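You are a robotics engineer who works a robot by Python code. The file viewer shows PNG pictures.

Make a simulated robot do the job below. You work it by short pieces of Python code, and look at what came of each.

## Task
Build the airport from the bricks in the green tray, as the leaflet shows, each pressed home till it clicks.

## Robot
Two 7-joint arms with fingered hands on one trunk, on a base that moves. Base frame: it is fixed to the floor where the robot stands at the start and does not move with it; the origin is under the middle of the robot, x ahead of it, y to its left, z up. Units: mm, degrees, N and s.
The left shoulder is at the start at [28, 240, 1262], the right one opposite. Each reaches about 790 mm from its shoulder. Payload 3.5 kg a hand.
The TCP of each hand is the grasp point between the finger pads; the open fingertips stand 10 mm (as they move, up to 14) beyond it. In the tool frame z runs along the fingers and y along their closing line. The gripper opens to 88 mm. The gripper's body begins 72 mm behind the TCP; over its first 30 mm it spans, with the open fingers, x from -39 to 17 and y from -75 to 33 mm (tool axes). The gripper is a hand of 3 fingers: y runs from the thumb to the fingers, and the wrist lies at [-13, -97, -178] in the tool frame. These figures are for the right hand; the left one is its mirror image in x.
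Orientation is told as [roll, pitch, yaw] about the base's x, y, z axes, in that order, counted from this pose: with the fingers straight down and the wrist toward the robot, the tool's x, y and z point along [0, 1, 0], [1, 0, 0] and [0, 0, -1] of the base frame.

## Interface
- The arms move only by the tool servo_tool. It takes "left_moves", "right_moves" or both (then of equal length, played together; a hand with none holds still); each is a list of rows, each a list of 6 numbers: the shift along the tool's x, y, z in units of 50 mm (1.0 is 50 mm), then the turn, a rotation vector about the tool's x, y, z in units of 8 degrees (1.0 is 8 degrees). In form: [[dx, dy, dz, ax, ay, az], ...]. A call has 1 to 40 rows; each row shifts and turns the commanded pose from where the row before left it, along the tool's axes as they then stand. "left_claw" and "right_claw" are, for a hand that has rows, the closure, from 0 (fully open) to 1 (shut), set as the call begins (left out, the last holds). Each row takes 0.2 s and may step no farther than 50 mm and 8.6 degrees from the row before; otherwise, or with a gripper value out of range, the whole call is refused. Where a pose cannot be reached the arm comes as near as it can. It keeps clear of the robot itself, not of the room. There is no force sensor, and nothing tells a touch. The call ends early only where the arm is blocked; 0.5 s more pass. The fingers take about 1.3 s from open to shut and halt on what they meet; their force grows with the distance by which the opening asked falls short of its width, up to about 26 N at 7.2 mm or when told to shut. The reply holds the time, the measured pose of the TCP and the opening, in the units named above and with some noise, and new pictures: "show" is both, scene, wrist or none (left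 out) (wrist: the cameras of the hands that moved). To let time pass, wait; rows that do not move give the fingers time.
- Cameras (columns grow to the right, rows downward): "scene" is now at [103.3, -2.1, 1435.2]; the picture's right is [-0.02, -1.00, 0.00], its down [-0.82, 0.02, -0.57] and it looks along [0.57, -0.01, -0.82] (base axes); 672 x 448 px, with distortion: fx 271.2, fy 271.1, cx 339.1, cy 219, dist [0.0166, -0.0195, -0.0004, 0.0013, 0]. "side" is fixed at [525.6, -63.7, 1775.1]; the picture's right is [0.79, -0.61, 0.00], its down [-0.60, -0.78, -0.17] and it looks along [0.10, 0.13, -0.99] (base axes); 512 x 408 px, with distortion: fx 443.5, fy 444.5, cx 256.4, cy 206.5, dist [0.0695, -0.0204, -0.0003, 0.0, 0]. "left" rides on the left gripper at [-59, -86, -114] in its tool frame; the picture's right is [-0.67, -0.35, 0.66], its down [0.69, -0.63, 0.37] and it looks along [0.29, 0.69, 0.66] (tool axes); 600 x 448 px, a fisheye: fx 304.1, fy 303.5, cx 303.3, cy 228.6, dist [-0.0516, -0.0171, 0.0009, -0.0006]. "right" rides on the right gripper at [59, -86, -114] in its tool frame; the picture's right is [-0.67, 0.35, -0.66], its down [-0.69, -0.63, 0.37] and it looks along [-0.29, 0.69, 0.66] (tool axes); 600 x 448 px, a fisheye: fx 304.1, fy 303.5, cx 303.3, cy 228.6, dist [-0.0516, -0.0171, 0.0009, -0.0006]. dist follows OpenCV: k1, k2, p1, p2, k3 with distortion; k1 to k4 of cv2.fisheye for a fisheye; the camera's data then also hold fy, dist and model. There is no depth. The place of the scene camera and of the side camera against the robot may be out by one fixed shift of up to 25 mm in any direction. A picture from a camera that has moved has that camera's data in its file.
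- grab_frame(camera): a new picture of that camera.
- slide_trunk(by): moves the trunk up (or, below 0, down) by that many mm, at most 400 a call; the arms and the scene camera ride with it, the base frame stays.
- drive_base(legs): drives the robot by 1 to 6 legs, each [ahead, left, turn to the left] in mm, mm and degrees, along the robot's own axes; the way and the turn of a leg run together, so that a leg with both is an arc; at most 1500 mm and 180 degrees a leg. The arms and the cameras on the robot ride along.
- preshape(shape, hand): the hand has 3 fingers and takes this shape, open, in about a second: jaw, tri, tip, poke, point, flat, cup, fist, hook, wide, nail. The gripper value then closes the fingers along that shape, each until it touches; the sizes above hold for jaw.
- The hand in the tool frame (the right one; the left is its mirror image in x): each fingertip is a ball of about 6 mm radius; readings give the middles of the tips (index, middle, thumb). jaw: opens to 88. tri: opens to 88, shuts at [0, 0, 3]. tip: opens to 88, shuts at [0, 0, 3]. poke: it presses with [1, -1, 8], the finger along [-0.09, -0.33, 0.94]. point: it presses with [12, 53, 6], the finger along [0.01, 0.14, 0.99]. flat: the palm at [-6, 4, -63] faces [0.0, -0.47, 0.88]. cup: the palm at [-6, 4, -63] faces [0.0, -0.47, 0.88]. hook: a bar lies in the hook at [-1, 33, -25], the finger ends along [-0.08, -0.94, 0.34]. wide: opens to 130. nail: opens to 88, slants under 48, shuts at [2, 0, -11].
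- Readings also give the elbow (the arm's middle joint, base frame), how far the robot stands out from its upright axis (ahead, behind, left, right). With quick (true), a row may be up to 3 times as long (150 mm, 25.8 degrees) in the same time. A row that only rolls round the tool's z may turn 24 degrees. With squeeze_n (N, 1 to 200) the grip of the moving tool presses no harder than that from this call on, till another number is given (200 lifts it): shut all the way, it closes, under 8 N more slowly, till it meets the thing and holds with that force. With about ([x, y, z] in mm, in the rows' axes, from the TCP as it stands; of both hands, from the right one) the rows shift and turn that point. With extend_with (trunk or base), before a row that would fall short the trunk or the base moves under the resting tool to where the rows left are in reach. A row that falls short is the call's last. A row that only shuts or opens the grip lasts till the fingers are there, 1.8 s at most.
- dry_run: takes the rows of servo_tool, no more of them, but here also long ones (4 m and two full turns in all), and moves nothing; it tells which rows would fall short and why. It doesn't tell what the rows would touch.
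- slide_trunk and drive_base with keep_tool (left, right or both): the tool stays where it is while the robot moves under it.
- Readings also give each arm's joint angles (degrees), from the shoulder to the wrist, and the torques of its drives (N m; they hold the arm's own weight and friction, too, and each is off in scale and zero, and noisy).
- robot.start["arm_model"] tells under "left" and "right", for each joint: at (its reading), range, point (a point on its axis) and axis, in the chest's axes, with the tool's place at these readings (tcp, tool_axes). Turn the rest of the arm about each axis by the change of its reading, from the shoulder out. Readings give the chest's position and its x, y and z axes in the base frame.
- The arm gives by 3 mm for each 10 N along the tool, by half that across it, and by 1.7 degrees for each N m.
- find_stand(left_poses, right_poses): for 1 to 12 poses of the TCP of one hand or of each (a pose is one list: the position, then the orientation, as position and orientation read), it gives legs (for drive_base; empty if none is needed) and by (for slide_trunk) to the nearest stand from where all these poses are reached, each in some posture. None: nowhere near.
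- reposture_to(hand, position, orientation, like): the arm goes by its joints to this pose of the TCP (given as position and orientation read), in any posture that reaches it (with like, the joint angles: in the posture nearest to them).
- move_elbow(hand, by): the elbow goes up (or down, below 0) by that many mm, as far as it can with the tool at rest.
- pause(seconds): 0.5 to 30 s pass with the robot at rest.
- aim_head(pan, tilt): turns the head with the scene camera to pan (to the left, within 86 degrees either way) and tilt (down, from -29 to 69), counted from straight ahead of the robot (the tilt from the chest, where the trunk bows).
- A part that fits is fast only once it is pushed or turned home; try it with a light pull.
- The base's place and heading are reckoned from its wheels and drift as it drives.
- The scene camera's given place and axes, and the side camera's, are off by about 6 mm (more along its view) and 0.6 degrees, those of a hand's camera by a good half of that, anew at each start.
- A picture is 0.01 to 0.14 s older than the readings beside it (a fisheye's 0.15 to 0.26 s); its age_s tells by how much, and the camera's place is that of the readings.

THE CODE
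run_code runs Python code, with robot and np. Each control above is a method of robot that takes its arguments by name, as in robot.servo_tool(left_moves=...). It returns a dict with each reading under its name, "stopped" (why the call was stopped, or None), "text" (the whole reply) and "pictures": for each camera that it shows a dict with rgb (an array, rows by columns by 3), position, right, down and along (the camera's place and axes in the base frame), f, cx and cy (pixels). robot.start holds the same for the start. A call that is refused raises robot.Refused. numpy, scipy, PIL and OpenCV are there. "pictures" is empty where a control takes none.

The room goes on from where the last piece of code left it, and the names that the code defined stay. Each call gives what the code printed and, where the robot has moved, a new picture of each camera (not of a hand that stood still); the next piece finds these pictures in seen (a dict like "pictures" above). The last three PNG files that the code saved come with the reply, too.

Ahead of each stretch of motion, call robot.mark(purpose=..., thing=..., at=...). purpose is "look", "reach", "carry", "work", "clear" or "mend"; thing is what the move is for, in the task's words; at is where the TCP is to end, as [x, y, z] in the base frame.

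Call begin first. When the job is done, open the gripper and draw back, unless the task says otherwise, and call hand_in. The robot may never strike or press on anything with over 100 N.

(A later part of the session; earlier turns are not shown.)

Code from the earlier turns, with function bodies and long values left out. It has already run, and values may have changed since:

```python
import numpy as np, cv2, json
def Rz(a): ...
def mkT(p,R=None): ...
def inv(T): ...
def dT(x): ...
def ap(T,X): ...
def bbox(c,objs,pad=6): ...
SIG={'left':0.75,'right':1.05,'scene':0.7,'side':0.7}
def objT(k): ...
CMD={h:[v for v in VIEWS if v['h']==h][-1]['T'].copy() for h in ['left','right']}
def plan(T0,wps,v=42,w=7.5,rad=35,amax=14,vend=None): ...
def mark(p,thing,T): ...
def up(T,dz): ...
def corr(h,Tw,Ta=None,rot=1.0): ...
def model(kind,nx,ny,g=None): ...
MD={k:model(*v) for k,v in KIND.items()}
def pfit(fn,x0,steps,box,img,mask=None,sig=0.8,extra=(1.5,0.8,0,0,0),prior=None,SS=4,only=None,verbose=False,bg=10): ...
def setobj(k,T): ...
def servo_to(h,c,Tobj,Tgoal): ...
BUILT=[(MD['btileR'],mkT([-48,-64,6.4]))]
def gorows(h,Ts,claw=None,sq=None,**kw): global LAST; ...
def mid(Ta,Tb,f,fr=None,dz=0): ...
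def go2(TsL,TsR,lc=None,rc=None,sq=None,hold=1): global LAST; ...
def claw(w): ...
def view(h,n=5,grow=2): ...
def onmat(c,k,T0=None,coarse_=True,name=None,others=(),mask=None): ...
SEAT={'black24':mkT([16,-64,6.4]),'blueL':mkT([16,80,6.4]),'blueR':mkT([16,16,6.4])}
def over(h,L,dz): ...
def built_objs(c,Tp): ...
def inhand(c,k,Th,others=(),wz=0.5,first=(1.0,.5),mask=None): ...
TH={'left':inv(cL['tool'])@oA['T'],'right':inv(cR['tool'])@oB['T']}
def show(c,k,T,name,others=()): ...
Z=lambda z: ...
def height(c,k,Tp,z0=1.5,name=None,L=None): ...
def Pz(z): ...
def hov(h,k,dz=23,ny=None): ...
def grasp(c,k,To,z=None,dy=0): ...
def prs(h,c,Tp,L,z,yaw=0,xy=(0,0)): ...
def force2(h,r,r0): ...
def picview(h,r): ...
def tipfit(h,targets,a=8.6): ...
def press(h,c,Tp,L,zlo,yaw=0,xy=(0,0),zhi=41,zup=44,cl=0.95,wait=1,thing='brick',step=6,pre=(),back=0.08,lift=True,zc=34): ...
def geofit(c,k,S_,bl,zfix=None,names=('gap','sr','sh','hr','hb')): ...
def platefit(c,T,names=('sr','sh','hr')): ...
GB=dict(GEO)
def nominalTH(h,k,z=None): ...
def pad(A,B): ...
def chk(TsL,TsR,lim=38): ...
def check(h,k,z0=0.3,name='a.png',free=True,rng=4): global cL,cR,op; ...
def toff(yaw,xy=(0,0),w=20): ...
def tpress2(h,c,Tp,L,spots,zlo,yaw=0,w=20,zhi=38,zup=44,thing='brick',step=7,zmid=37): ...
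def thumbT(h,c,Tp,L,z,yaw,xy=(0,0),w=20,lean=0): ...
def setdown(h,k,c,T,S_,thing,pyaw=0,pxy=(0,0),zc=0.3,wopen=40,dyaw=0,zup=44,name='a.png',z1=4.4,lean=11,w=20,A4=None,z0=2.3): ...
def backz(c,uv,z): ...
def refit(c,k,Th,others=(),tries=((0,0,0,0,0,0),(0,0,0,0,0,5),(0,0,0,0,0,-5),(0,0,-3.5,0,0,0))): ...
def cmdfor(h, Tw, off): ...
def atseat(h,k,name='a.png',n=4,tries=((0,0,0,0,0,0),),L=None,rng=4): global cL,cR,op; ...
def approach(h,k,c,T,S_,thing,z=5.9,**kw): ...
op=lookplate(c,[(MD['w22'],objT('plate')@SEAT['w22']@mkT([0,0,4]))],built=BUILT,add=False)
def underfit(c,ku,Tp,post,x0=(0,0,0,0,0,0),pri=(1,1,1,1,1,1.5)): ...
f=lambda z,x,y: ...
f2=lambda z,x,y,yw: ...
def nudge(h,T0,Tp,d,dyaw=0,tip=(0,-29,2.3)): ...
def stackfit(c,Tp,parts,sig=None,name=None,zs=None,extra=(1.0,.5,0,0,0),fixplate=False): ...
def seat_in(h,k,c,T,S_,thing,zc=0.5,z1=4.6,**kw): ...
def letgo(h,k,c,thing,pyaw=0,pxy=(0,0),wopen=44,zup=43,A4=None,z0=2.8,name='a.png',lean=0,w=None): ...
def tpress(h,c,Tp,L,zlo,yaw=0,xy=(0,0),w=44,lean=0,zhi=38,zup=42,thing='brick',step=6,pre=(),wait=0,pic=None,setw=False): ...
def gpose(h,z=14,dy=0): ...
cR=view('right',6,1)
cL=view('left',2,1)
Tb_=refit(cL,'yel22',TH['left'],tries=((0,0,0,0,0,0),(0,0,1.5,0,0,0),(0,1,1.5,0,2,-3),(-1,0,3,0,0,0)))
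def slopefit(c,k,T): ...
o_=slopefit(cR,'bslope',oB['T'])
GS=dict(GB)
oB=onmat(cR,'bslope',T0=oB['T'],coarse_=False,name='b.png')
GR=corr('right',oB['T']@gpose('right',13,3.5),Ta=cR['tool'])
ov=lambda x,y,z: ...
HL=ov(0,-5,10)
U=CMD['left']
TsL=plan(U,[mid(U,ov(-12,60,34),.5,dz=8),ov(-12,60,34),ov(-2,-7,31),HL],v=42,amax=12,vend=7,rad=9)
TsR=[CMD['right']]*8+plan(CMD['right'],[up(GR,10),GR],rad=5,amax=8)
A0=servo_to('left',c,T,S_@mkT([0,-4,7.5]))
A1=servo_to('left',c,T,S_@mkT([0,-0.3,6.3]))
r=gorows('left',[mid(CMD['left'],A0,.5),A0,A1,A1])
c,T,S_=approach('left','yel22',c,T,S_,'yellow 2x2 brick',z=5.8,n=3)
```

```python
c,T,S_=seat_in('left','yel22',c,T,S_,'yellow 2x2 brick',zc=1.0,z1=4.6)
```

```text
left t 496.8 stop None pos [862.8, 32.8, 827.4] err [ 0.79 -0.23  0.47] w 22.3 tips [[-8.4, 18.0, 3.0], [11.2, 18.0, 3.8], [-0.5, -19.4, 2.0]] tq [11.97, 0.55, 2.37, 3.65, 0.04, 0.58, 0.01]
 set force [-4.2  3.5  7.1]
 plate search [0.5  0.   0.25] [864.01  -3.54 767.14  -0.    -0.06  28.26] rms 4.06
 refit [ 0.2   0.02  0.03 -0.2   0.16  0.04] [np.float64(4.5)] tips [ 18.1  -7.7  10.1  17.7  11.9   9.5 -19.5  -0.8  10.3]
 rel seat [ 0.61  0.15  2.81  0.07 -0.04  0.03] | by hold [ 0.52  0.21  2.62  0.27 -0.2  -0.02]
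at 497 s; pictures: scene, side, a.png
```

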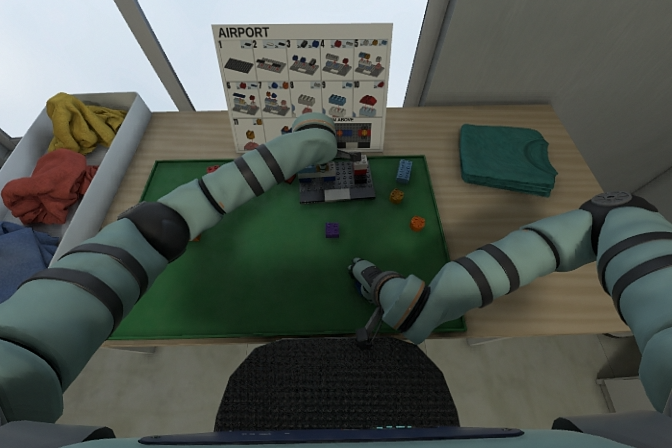

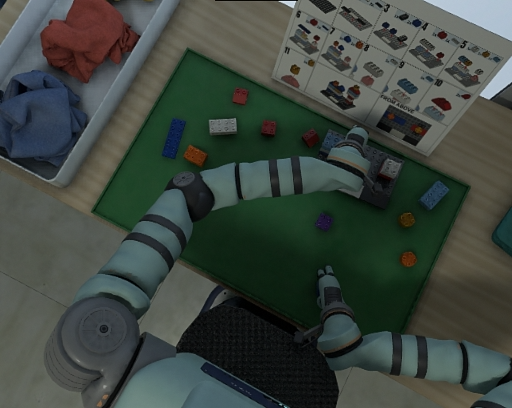

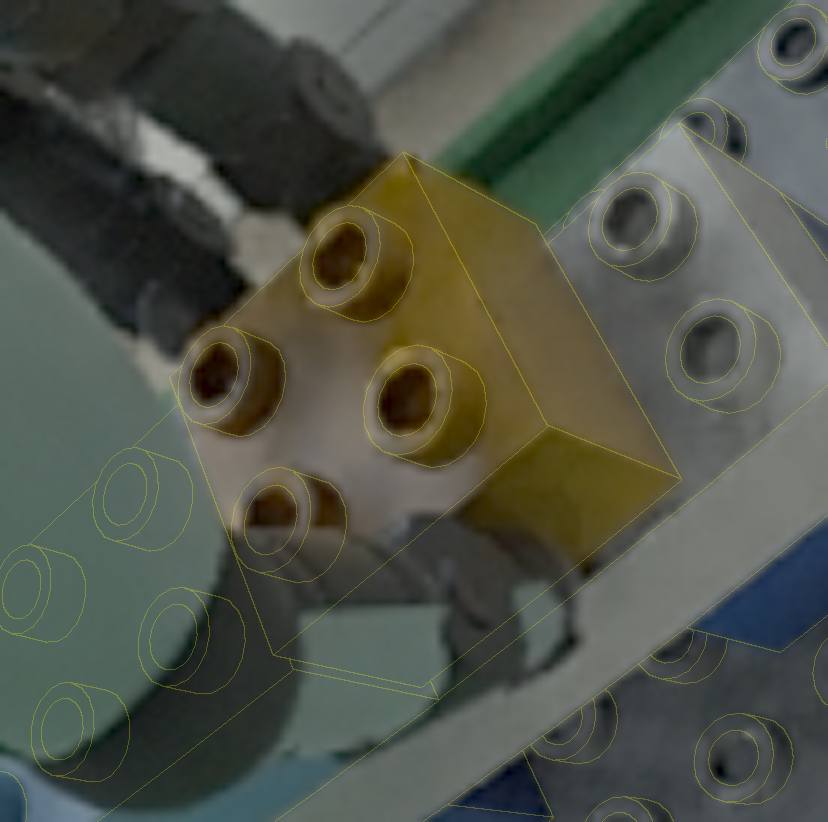

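```python
c,o=letgo('left','yel22',c,'yellow 2x2 brick',0,(0,0))
if o['x'][2]<4.0:
    r0,r1=tpress('left',cL,op['T'],SEAT['yel22'],12,0,(0,0),thing='yellow 2x2 brick')
    c,o=check('left','yel22',0.4,rng=6,name='b.png'); height(c,'lb23',op['T'],0.2); height(c,'w22',op['T'],0.2)
```

```text
left t 498.7 stop None pos [888.0, 45.2, 853.5] err [ 0.54 -1.06 -1.04] w 43.8 tips [[-5.0, 27.5, 3.8], [10.6, 28.3, 2.8], [0.0, -29.2, 2.4]] tq [14.04, 3.76, 3.02, 4.92, -0.36, 0.28, 0.02]
 plate search [-0.5   0.    0.25] [863.29  -3.81 765.32  -0.    -0.18  28.53] rms 3.66
 free fit [ 0.73 -0.04  3.36  0.69 -1.21 -0.1 ] 4.25
 on seat [ 0.05 -0.04  3.45  0.73  0.3   0.29] rms 4.37
left t 500.6 stop None pos [886.9, 43.9, 837.0] err [ 0.46 -2.87 13.02] w 44.5 tips [[-5.0, 27.5, 3.8], [10.6, 28.3, 2.8], [0.3, -26.6, 2.1]] tq [-3.43, 0.22, -3.09, -5.44, 1.4, -1.02, -0.34]
left t 501.9 stop None pos [886.0, 45.7, 853.7] err [-0.44 -1.07 -0.28] w 44.9 tips [[-5.0, 27.5, 3.8], [10.6, 28.3, 2.8], [-0.3, -29.2, 3.6]] tq [13.99, 3.35, 3.15, 4.95, -0.34, 0.05, 0.01]
 press force [-4.  -0.9 34.6] thumb over seat [ 1.1 -1.1 25.2]
 plate search [-1.  -1.5  0.5] [863.24  -5.66 765.35   0.05  -0.11  28.8 ] rms 3.68
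 free fit [ 0.74 -0.04 -0.02  0.32 -0.83 -0.2 ] 3.89
 on seat [ 0.08 -0.04  0.6   0.87  0.13  0.21] rms 4.09
 on seat [ 0.03 -0.01 -0.11  0.61  1.23 -0.02] rms 7.2
 on seat [-0.05  0.03  0.59 -0.41 -0.22  0.06] rms 3.97
at 502 s; pictures: scene, left, side, a.png, b.png
```

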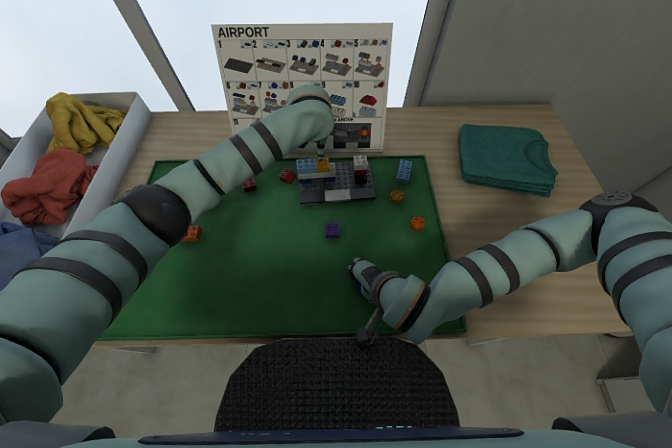

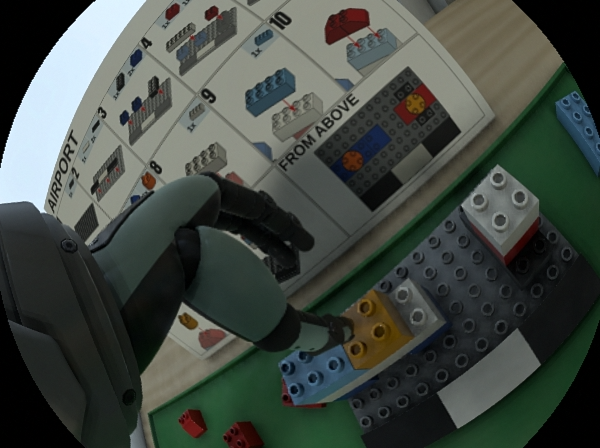

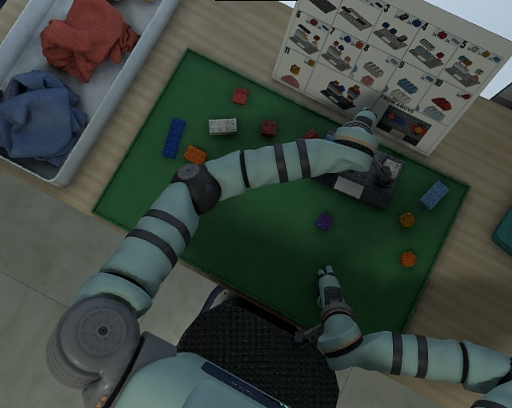

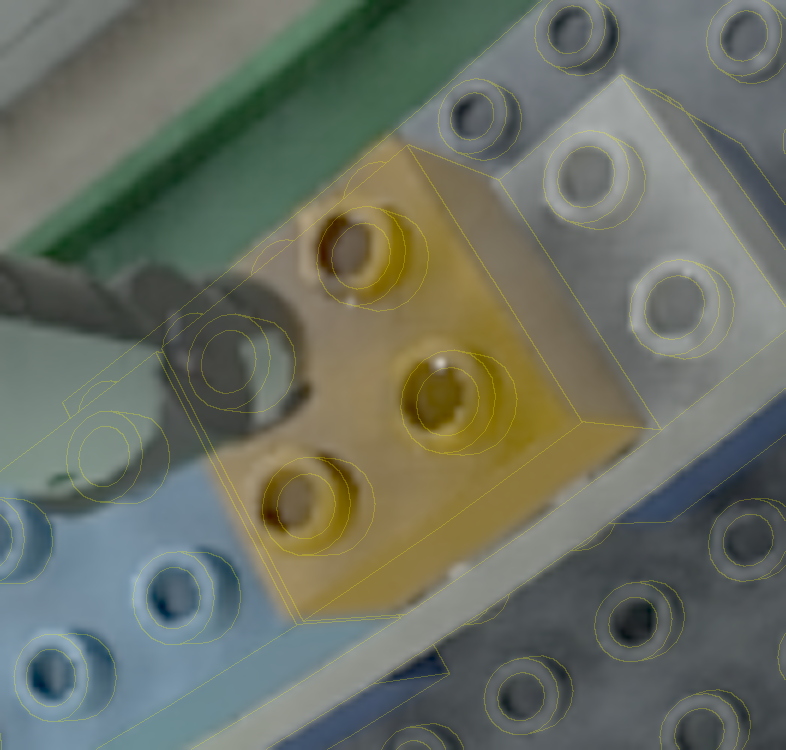

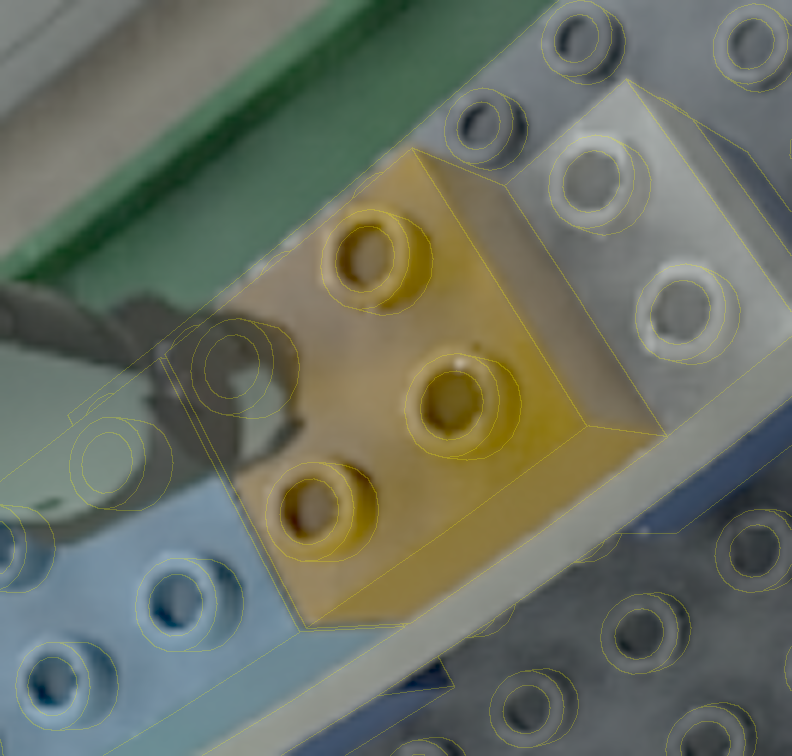

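```python
BUILT.append((MD['yel22'],SEAT['yel22']))
HL=cmdfor('left',objT('redA')@gpose('left',14+23),(0,-1,-1))
TsL=plan(CMD['left'],[mid(CMD['left'],HL,.5,dz=26),up(HL,14),HL],rad=20)
assert chk(TsL,[CMD['right']])
mark('reach','red 2x2 brick',HL)
r=gorows('left',TsL+[HL]*2); print(r['left_joint angles'])
cL=view('left',6,1); oW=onmat(cL,'redA',name='a.png')
```

```text
clear [198. 200. 207. 214. 218. 227. 232. 230.]
['every row is in reach', 'left fingertips at the last pose, as now bent (base frame): [[786.0, 212.0, 798.0], [775.0, 223.0, 799.0], [741.0, 177.0, 799.0]]', 'right fingertips at the last pose, as now bent (base frame): [[641.0, -145.0, 774.0], [652.0, -154.0, 774.0], [609.0, -192.0, 775.0]]']
left minz [79. 79. 79. 76. 62. 49. 38. 29.]
right minz [1. 1. 1. 1. 1. 1. 1. 1.]
left t 504.2 stop None pos [760.7, 197.1, 801.5] err [-1.   -0.73 -2.56] w 44.6 tips [[-5.0, 27.5, 3.8], [10.6, 28.3, 2.8], [-0.3, -29.2, 3.6]] tq [12.2, 6.27, 3.65, 4.24, -0.34, 0.02, -0.01]
[43.4, 40.4, -43.1, 91.9, 45.8, -90.2, 94.2]
  redA moved [-0.2  -0.07  1.1 ] rms 4.3 tips rel part [ 28.   -5.9  32.5  29.    9.6  33.4 -28.6  -0.4  31.9]
at 504 s; pictures: scene, left, side, a.png
```

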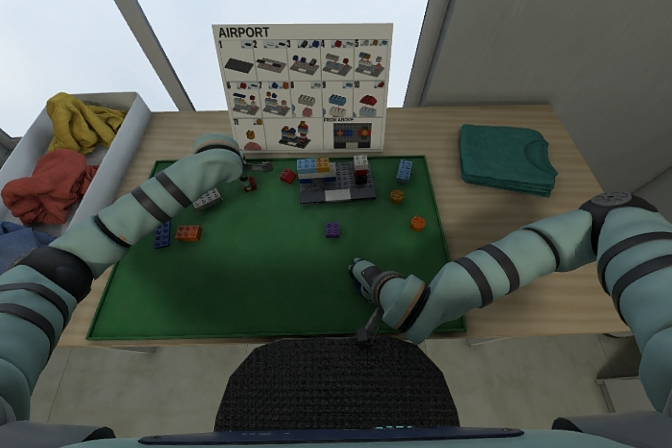

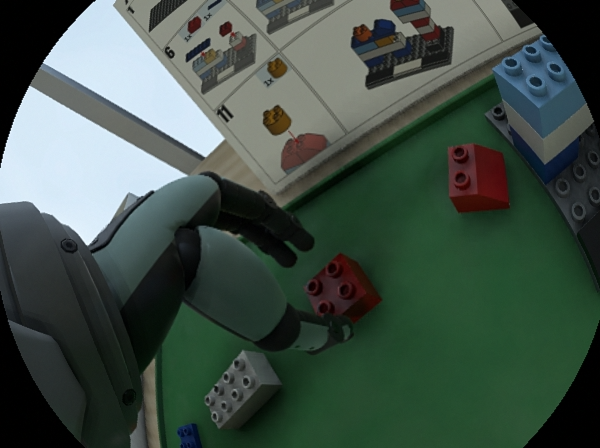

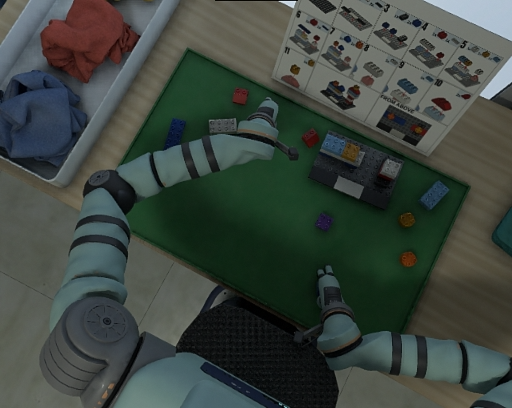

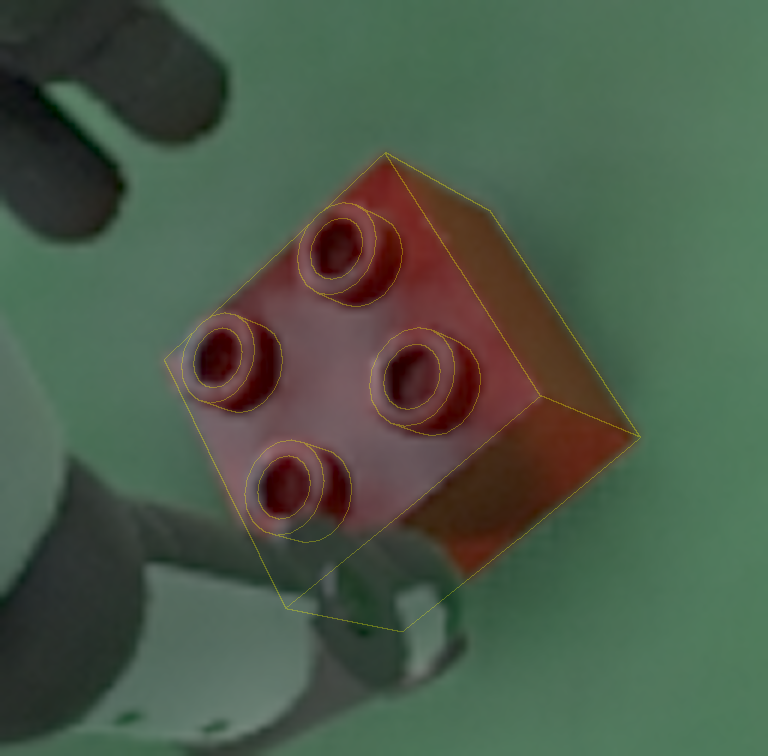

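```python
def pick(h,k,c,To,thing,z=14,dy=0,lift=30,wc=14,sq=200,name='a.png',dx=0,yaw=0):
    G_=To@mkT([dx,0,0],Rz(yaw))@gpose(h,z,dy); G=corr(h,G_,Ta=c['tool']); mark('reach',thing,G)
    gorows(h,plan(CMD[h],[up(G,10),G],rad=5,amax=8))
    r=gorows(h,[G]*5+plan(G,[up(G,lift)],v=16,amax=8)+[up(G,lift)]*2,claw=claw(wc),sq=sq)
    c=view(h,3,1); TH[h]=inv(G_)@To; s=3 if h=='right' else -3
    Tb=refit(c,k,TH[h],tries=((0,0,0,0,0,0),(0,0,1.5,0,0,0),(0,0,0.5,0,0,s),(0,0,-3,0,0,0))); TH[h]=inv(c['tool'])@Tb; show(c,k,Tb,name); return c
setobj('redA',oW['T'])
cL=pick('left','redA',cL,oW['T'],'red 2x2 brick',lift=40)
```

```text
left t 505.2 stop None pos [760.4, 195.7, 779.2] err [-1.83 -1.28 -2.96] w 44.6 tips [[-5.0, 27.5, 3.8], [10.6, 28.3, 2.8], [-0.3, -29.2, 3.6]] tq [11.42, 6.61, 3.6, 4.96, -0.33, 0.13, 0.01]
left t 508.4 stop None pos [762.4, 196.5, 819.1] err [ 0.17 -0.48 -3.06] w 21.8 tips [[-5.3, 16.9, 2.6], [9.8, 17.7, 3.7], [0.7, -20.7, 4.0]] tq [11.71, 6.86, 3.53, 4.21, -0.36, 0.12, -0.04]
 refit [-0.44  1.16  0.12  1.27 -0.23  0.16] [np.float64(3.9), np.float64(3.9), np.float64(3.9), np.float64(3.9)] tips [ 17.7  -7.8  11.4  18.5   7.3   9.9 -19.9  -1.7  10. ]
at 508 s; pictures: scene, left, side, a.png
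```

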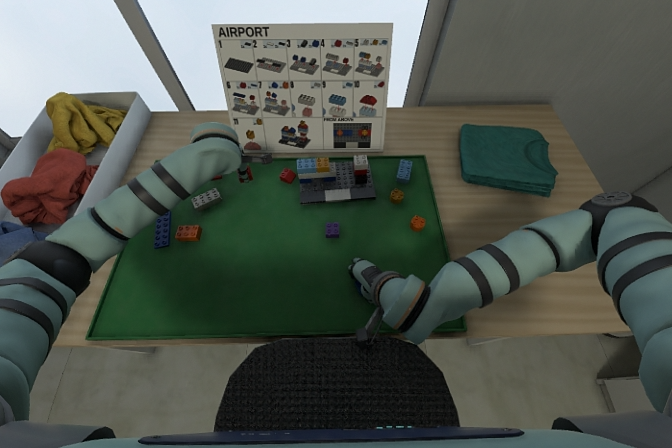

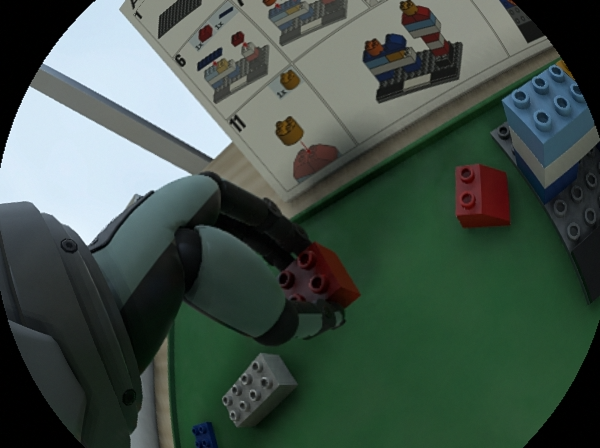

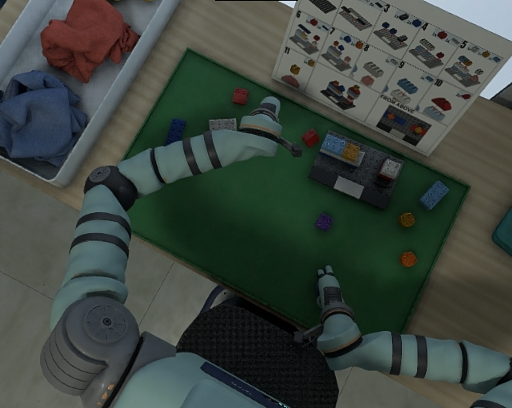

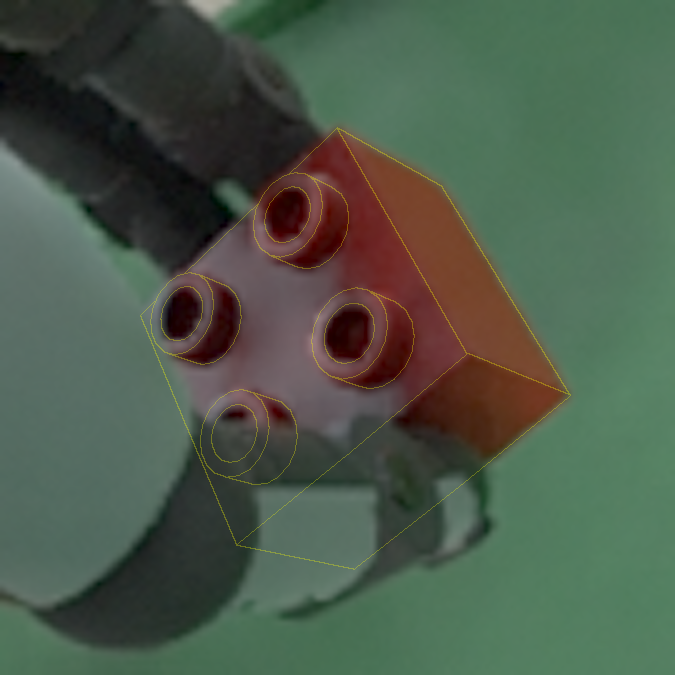

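```python
def ovr(h,k,x,y,z,off=None,L=None):
    off=((-0.5,-1.2,-1) if h=='left' else (-1.8,-1.3,3.8)) if off is None else off
    return cmdfor(h,over(h,mkT([x,y,0])@(SEAT[k] if L is None else L),z),off)
def showpath(h,k,Ts,last=None):
    print([np.round(ap(inv(objT('plate'))@T_@TH[h],[0,0,0])).astype(int).tolist() for T_ in (Ts if last is None else Ts[-last:])])
HL=ovr('left','redA',0,0,10)
TsL=plan(CMD['left'],[ovr('left','redA',-8,215,20),ovr('left','redA',0,25,20),HL],v=42,amax=12,vend=9,rad=18); showpath('left','redA',TsL)
assert chk(TsL,[CMD['right']])
mark('carry','red 2x2 brick',HL)
r=gorows('left',TsL+[HL]*2)
TR3=((0,0,0,0,0,0),(0,0,0.5,0,0,-4),(0,0,0.5,0,0,4),(0,0,-3,0,0,0))
c,T,S_=atseat('left','redA',tries=TR3)
```

```text
[[8, 221, 46], [8, 204, 56], [9, 176, 72], [10, 138, 85], [11, 96, 85], [13, 55, 85], [15, 13, 85], [16, -20, 85], [17, -43, 82], [17, -57, 77], [17, -63, 75]]
clear [231. 223. 214. 203. 192. 180. 175. 178. 181. 177. 175.]
['every row is in reach', 'left fingertips at the last pose, as now bent (base frame): [[927.0, -52.0, 851.0], [921.0, -38.0, 850.0], [893.0, -65.0, 850.0]]', 'right fingertips at the last pose, as now bent (base frame): [[641.0, -145.0, 774.0], [652.0, -154.0, 774.0], [609.0, -192.0, 775.0]]']
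left minz [50. 60. 76. 89. 89. 89. 89. 89. 87. 82. 79.]
right minz [1. 1. 1. 1. 1. 1. 1. 1. 1. 1. 1.]
left t 511.1 stop None pos [910.7, -54.8, 852.9] err [ 0.29 -0.28 -2.09] w 21.7 tips [[-5.3, 16.9, 2.6], [9.8, 17.7, 3.7], [0.7, -20.7, 4.0]] tq [13.83, 2.15, 2.81, 4.93, -0.37, 0.24, -0.01]
 plate search [ 0.5   0.   -0.25] [862.57  -5.51 766.34   0.01  -0.37  28.71] rms 4.23
 refit [-0.21 -0.19  0.23 -0.18 -0.12 -0.12] [np.float64(4.8), np.float64(4.8), np.float64(4.8), np.float64(4.9)] tips [ 17.9  -7.6  11.1  18.7   7.5   9.7 -19.7  -1.6   9.8]
 rel seat [ 2.62 -0.11  8.42 -0.09 -0.5   0.33] | by hold [ 2.72  0.    8.36  0.1  -0.38  0.45]
at 511 s; pictures: scene, left, side, a.png
```

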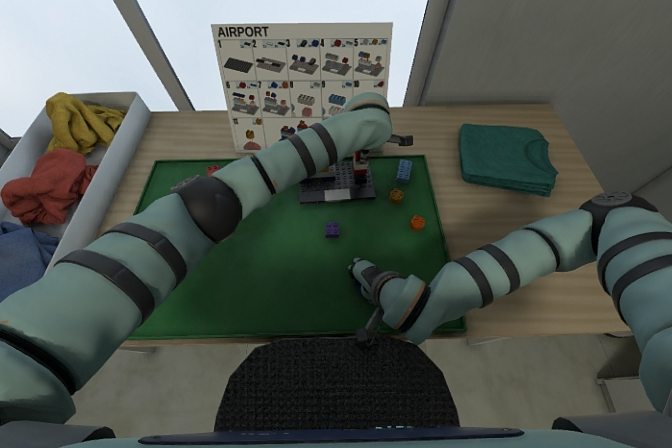

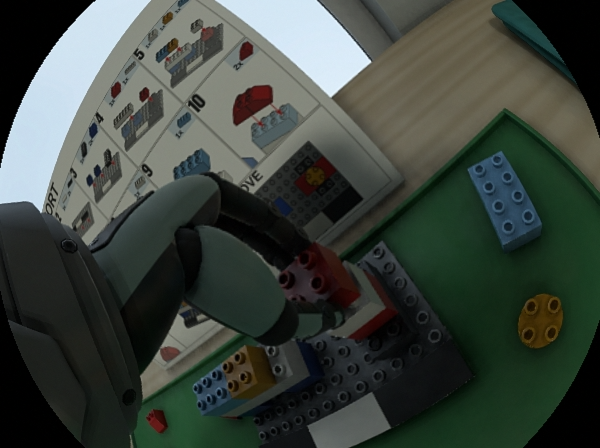

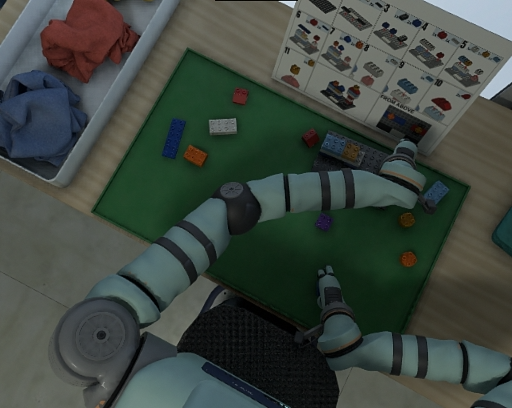

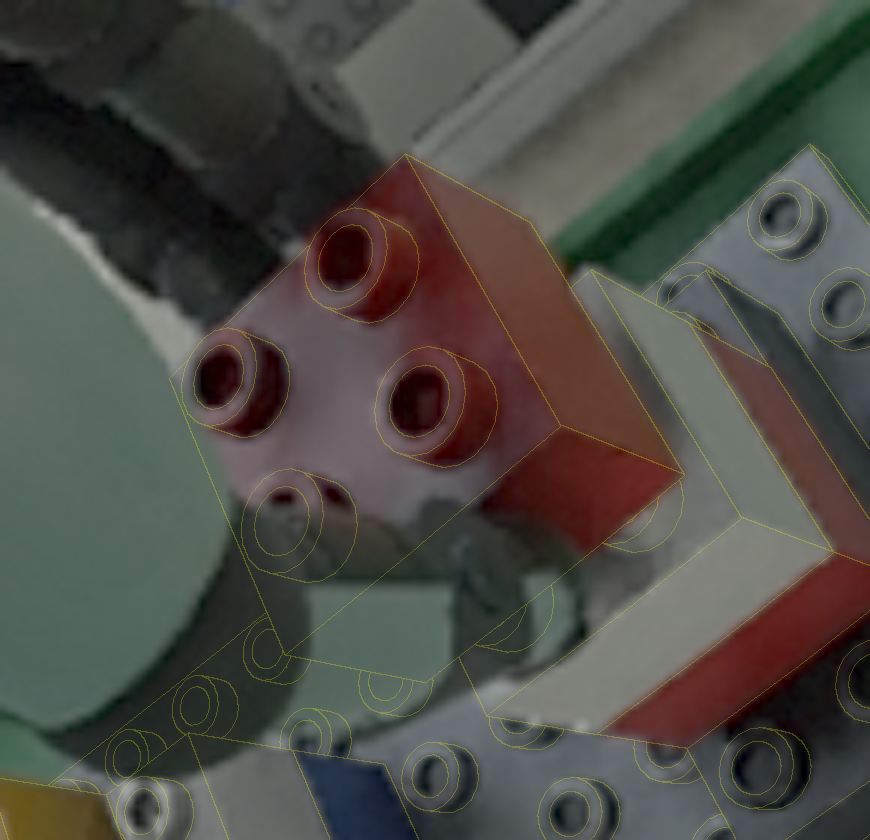

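```python
c,T,S_=approach('left','redA',c,T,S_,'red 2x2 brick',z=6.5,n=3)
ou=underfit(c,'w22',op['T'],[(MD['redA'],T)],pri=(.5,.5,.7,.3,.3,.5))
```

```text
left t 511.8 stop None pos [908.2, -57.2, 849.9] err [ 0.02 -1.55 -3.14] w 21.8 tips [[-2.5, 16.9, 2.3], [9.8, 17.7, 3.7], [0.7, -20.7, 4.0]] tq [14.28, 0.78, 2.9, 4.32, -0.29, 0.09, -0.05]
 plate search [-3.   1.   0.5] [860.13  -6.11 766.08   0.11   0.3   28.88] rms 4.79
 refit [ 0.13 -0.02 -0.07 -0.18 -0.19  0.02] [np.float64(5.3)] tips [ 17.7  -4.9  11.5  18.5   7.4   9.9 -19.9  -1.7  10.1]
 rel seat [ 0.53 -0.98  6.56 -0.41 -0.67 -0.31] | by hold [ 0.44 -0.92  6.56 -0.23 -0.48 -0.33]
 under w22 [-0.15 -0.47  0.53 -0.14  0.46 -0.17] [0.15 0.11 0.29 0.18 0.2  0.17] 3.14
at 512 s; pictures: scene, side, a.png
```

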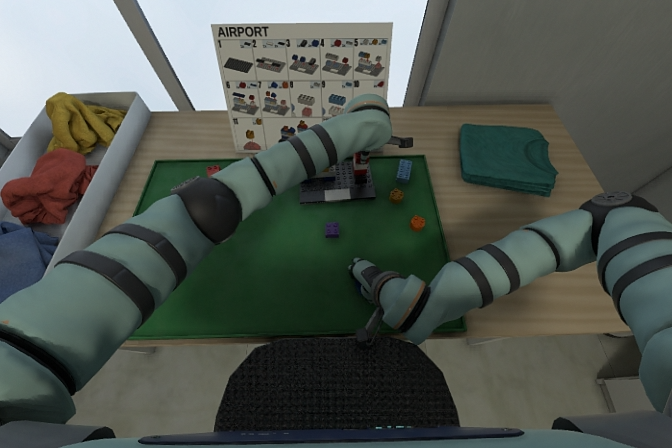

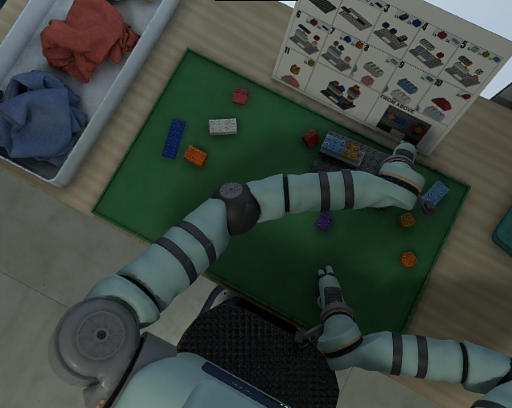

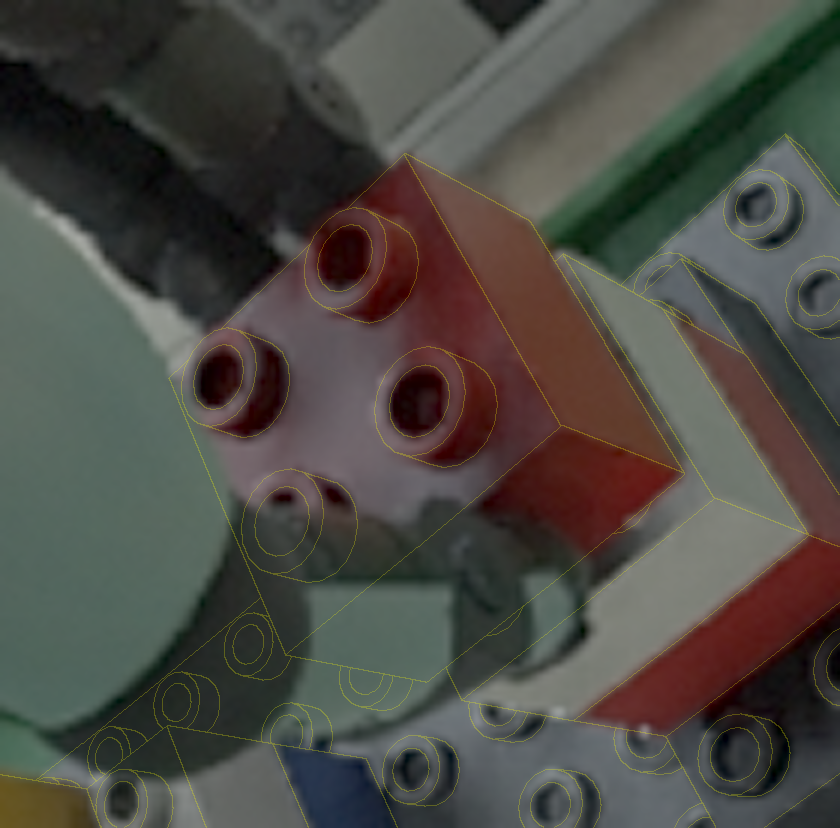

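```python
c,T,S_=seat_in('left','redA',c,T,S_@mkT([-0.05,-0.25,0.3]),'red 2x2 brick',zc=1.2,z1=5.0)
```

```text
left t 512.8 stop None pos [907.1, -56.2, 847.2] err [-0.39 -0.91 -0.76] w 21.5 tips [[0.3, 17.8, 2.6], [9.7, 16.4, 2.4], [-2.1, -19.4, 2.4]] tq [12.88, 1.81, 2.39, 4.14, -0.12, -0.08, -0.02]
 set force [ 0.4 -0.9  1.7]
 plate search [ 2.5   0.   -0.25] [861.51  -5.25 766.21   0.11  -0.27  28.76] rms 4.36
 refit [ 0.48  0.33  0.11  0.49  0.48 11.74] [np.float64(5.0)] tips [ 17.2  -5.9  11.1  17.8   3.6  11.1 -19.7  -0.6  11.4]
 rel seat [-0.8  -0.4   3.56  0.37  0.84 11.52] | by hold [-1.   -0.53  3.05 -0.15  0.35 -0.22]
at 513 s; pictures: scene, side, a.png
```

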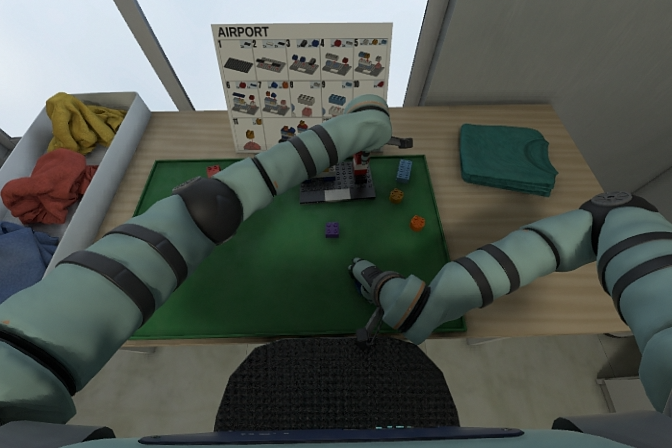

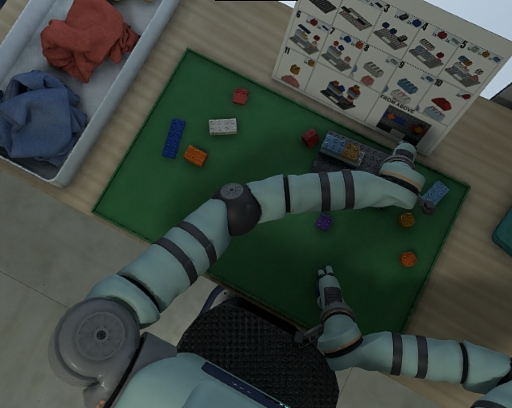

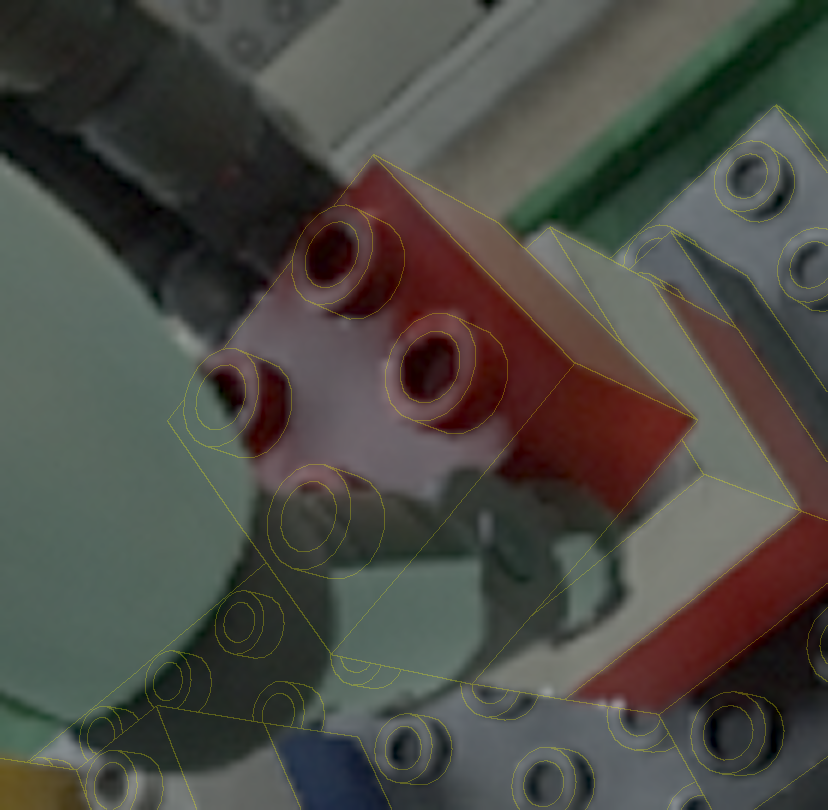

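```python
A1=servo_to('left',c,T,S_@mkT([0,0,5.4],Rz(2)))
mark('carry','red 2x2 brick',A1)
r=gorows('left',[mid(CMD['left'],A1,.5),A1,A1,A1],sq=13)
c,T,S_=atseat('left','redA',tries=((0,0,0,0,0,0),(0,0,0,0,0,-6)),n=3)
```

```text
left t 513.9 stop None pos [907.3, -55.7, 849.1] err [-0.17 -0.87 -0.72] w 22.5 tips [[-6.4, 17.3, 3.6], [9.3, 18.9, 3.2], [4.1, -20.8, 1.7]] tq [14.47, 0.86, 3.02, 4.24, -0.28, 0.22, 0.0]
 plate search [ 2.  -0.5  0. ] [862.81  -4.98 766.23   0.18  -0.39  28.82] rms 4.39
 refit [-0.12  0.36  0.59  3.3   1.8  -6.19] [np.float64(9.4), np.float64(8.6)] tips [ 16.7 -10.3  10.5  19.9   5.2   9.8 -20.2   4.   10.1]
 rel seat [-0.48  0.52  6.17  3.23  1.78 -4.01] | by hold [-0.23  0.22  5.43 -0.04 -0.08  2.17]
at 514 s; pictures: scene, left, side, a.png
```

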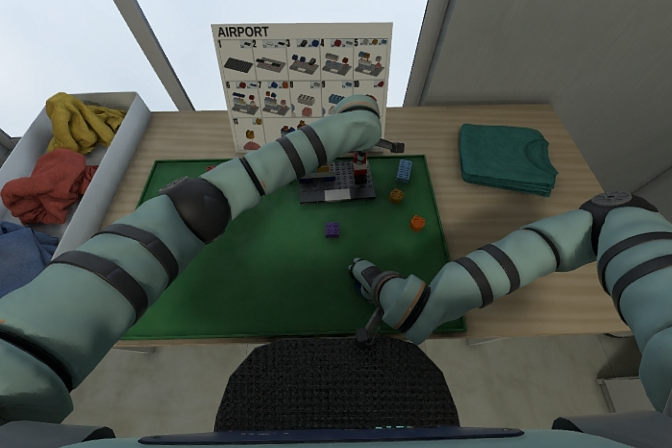

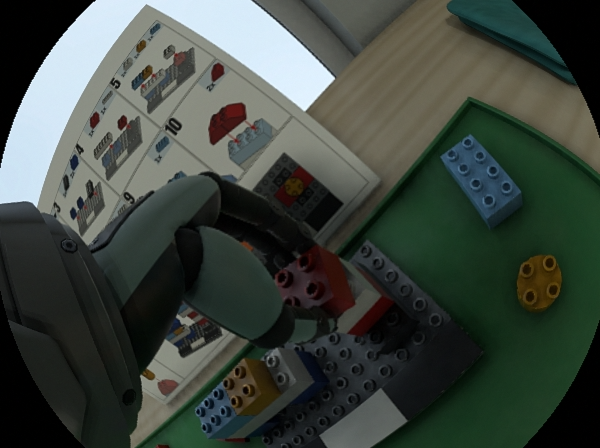

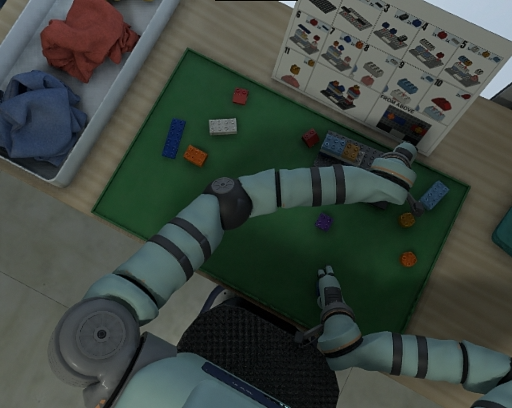

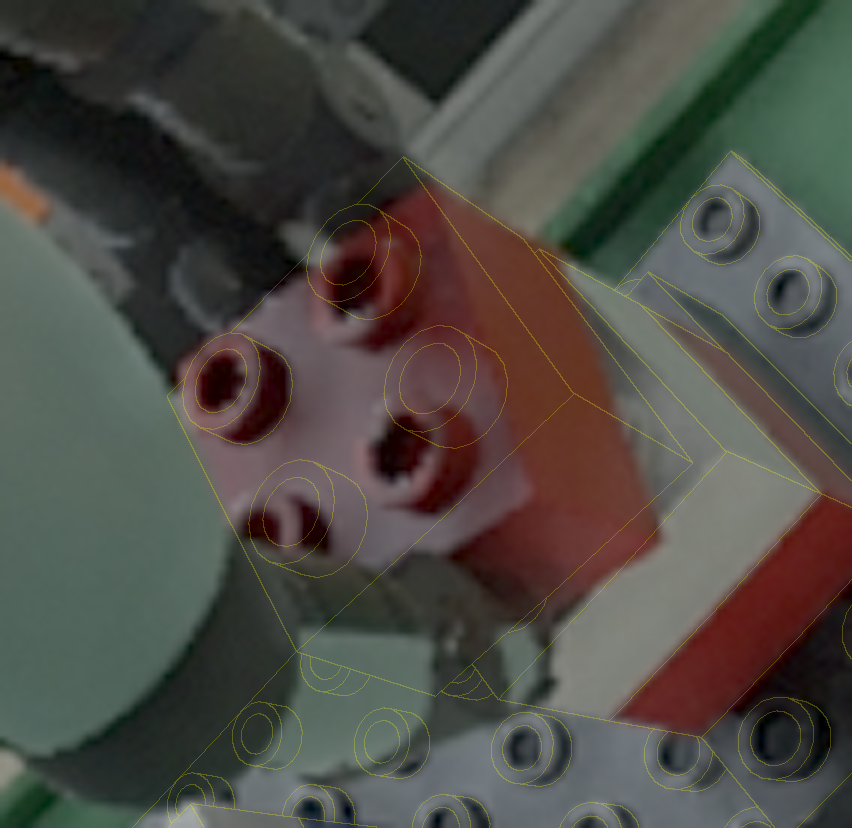

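```python
TH['left']=inv(mkT([0,0,0])@gpose('left',14))@dT([-0.4,1.1,0.1,0,0,0])
c,T,S_=atseat('left','redA',tries=((0,0,0,0,0,0),(0,0,0,0,0,-6),(0,0,0,0,0,-12),(0,0,0,0,0,6)),n=2)
print(robot.pause.__doc__ if False else '', robot.grab_frame(camera='left').keys())
```

```text
plate search [ 1.   -0.5  -0.25] [862.81  -5.   766.23   0.14  -0.37  28.81] rms 4.34
 refit [-0.38  1.98  0.24  0.67  1.07 -9.19] [np.float64(5.0), np.float64(5.0), np.float64(5.0), np.float64(8.8)] tips [ 19.7  -7.8  10.5  18.8   8.   10.7 -19.6  -3.5  11.6]
 rel seat [ -0.32   2.26   4.85  -0.57   0.92 -18.83] | by hold [-0.39  0.18  4.8  -1.33  0.01 -9.62]
 dict_keys(['stopped', 'text', 'taken', 'pictures'])
at 514 s; pictures: a.png
```

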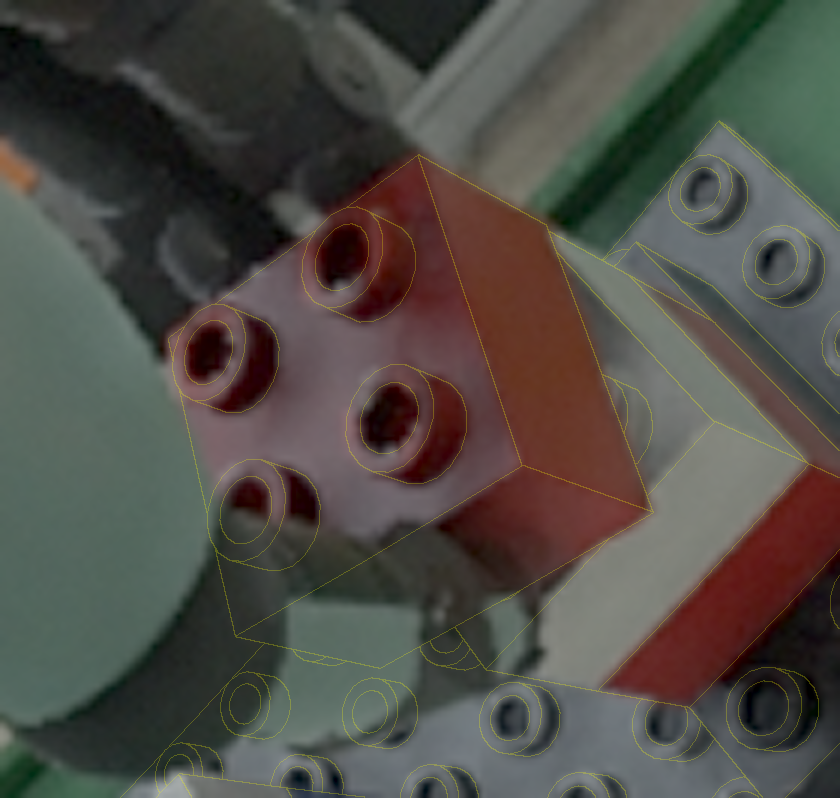

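```python
Tn=c['tool']@inv(gpose('left',14))@dT([-0.4,1.1,0.2,1,0,-2.5])
A1=servo_to('left',c,Tn,S_@mkT([0,0,4.6]))
mark('carry','red 2x2 brick',A1)
r=gorows('left',[mid(CMD['left'],A1,.5),A1,A1,A1,A1],sq=6)
TH['left']=inv(gpose('left',14))@dT([-0.4,1.1,0.2,1,0,0])
c,T,S_=atseat('left','redA',tries=((0,0,0,0,0,0),(0,0,0,0,0,-7),(0,0,0,0,0,7)),n=2)
```

```text
left t 515.0 stop None pos [907.7, -55.7, 848.7] err [-0.64 -1.18 -0.82] w 24.9 tips [[-5.2, 18.1, 3.6], [9.5, 18.9, 2.1], [0.3, -21.4, 2.9]] tq [14.39, 1.6, 2.56, 5.03, -0.36, 0.17, -0.05]
 plate search [ 0.5  0.5 -0.5] [862.73  -5.12 766.81  -0.04  -0.15  28.64] rms 4.73
 refit [-0.38 -0.04 -0.32 -0.44  0.37  0.5 ] [np.float64(4.7), np.float64(4.7), np.float64(4.7)] tips [ 19.   -7.8  10.7  20.    6.9  12.1 -20.4  -2.   11.1]
 rel seat [-0.79  0.17  3.2  -0.25  0.37  3.04] | by hold [-0.57  0.11  3.75  0.2   0.01  2.55]
at 515 s; pictures: scene, left, side, a.png
```

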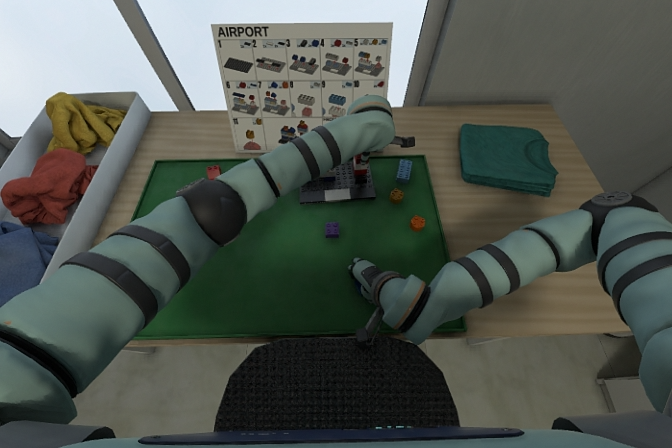

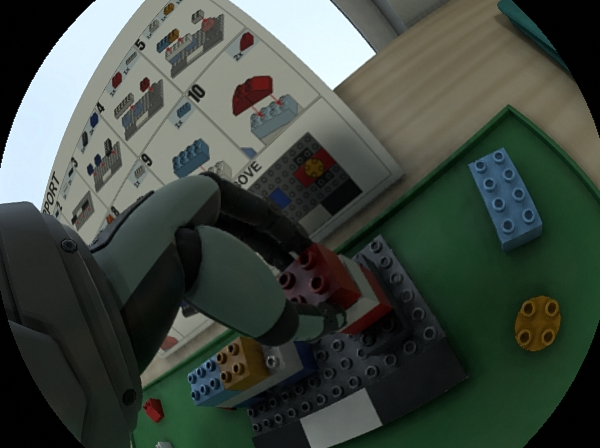

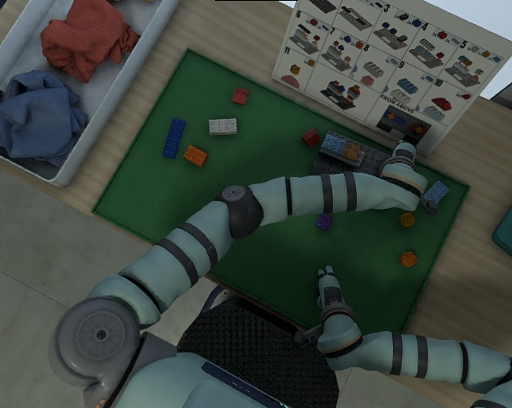

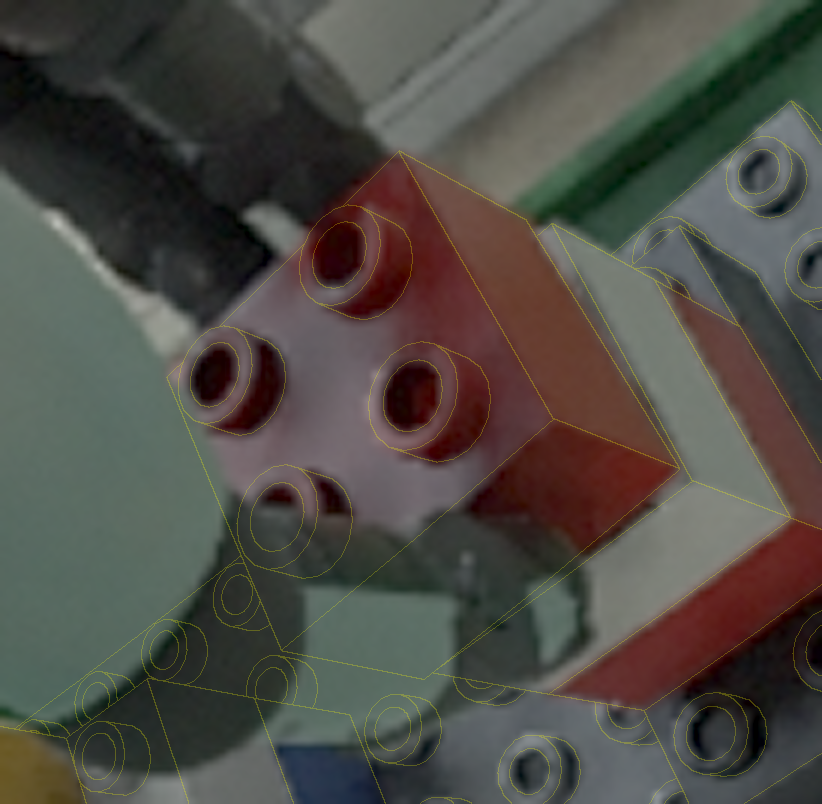

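```python
Tt=S_@dT([-1.5,-0.35,4.5,-0.25,0.37,3.0])
c,T,S_=seat_in('left','redA',c,Tt,S_,'red 2x2 brick',zc=1.5,z1=4.8)
```

```text
left t 515.9 stop None pos [909.3, -55.0, 847.2] err [-0.1  -1.29  0.68] w 25.4 tips [[-5.2, 18.1, 3.6], [9.5, 18.9, 2.1], [0.3, -21.4, 2.9]] tq [12.72, 0.83, 2.22, 4.34, 0.01, 0.03, -0.05]
 set force [ 1.5 -0.5  2.2]
 plate search [ 0.5  0.  -0.5] [861.87  -5.07 766.48   0.16  -0.27  28.58] rms 4.43
 refit [-0.23 -0.08  0.53  0.38 -0.23  0.03] [np.float64(4.6)] tips [ 19.2  -7.8  10.4  20.1   6.9  11.6 -20.3  -1.9  10.9]
 rel seat [ 1.35  0.56  2.63  0.35 -0.04  0.07] | by hold [ 1.44  0.55  2.29 -0.02  0.18  0.04]
at 516 s; pictures: scene, left, side, a.png
```

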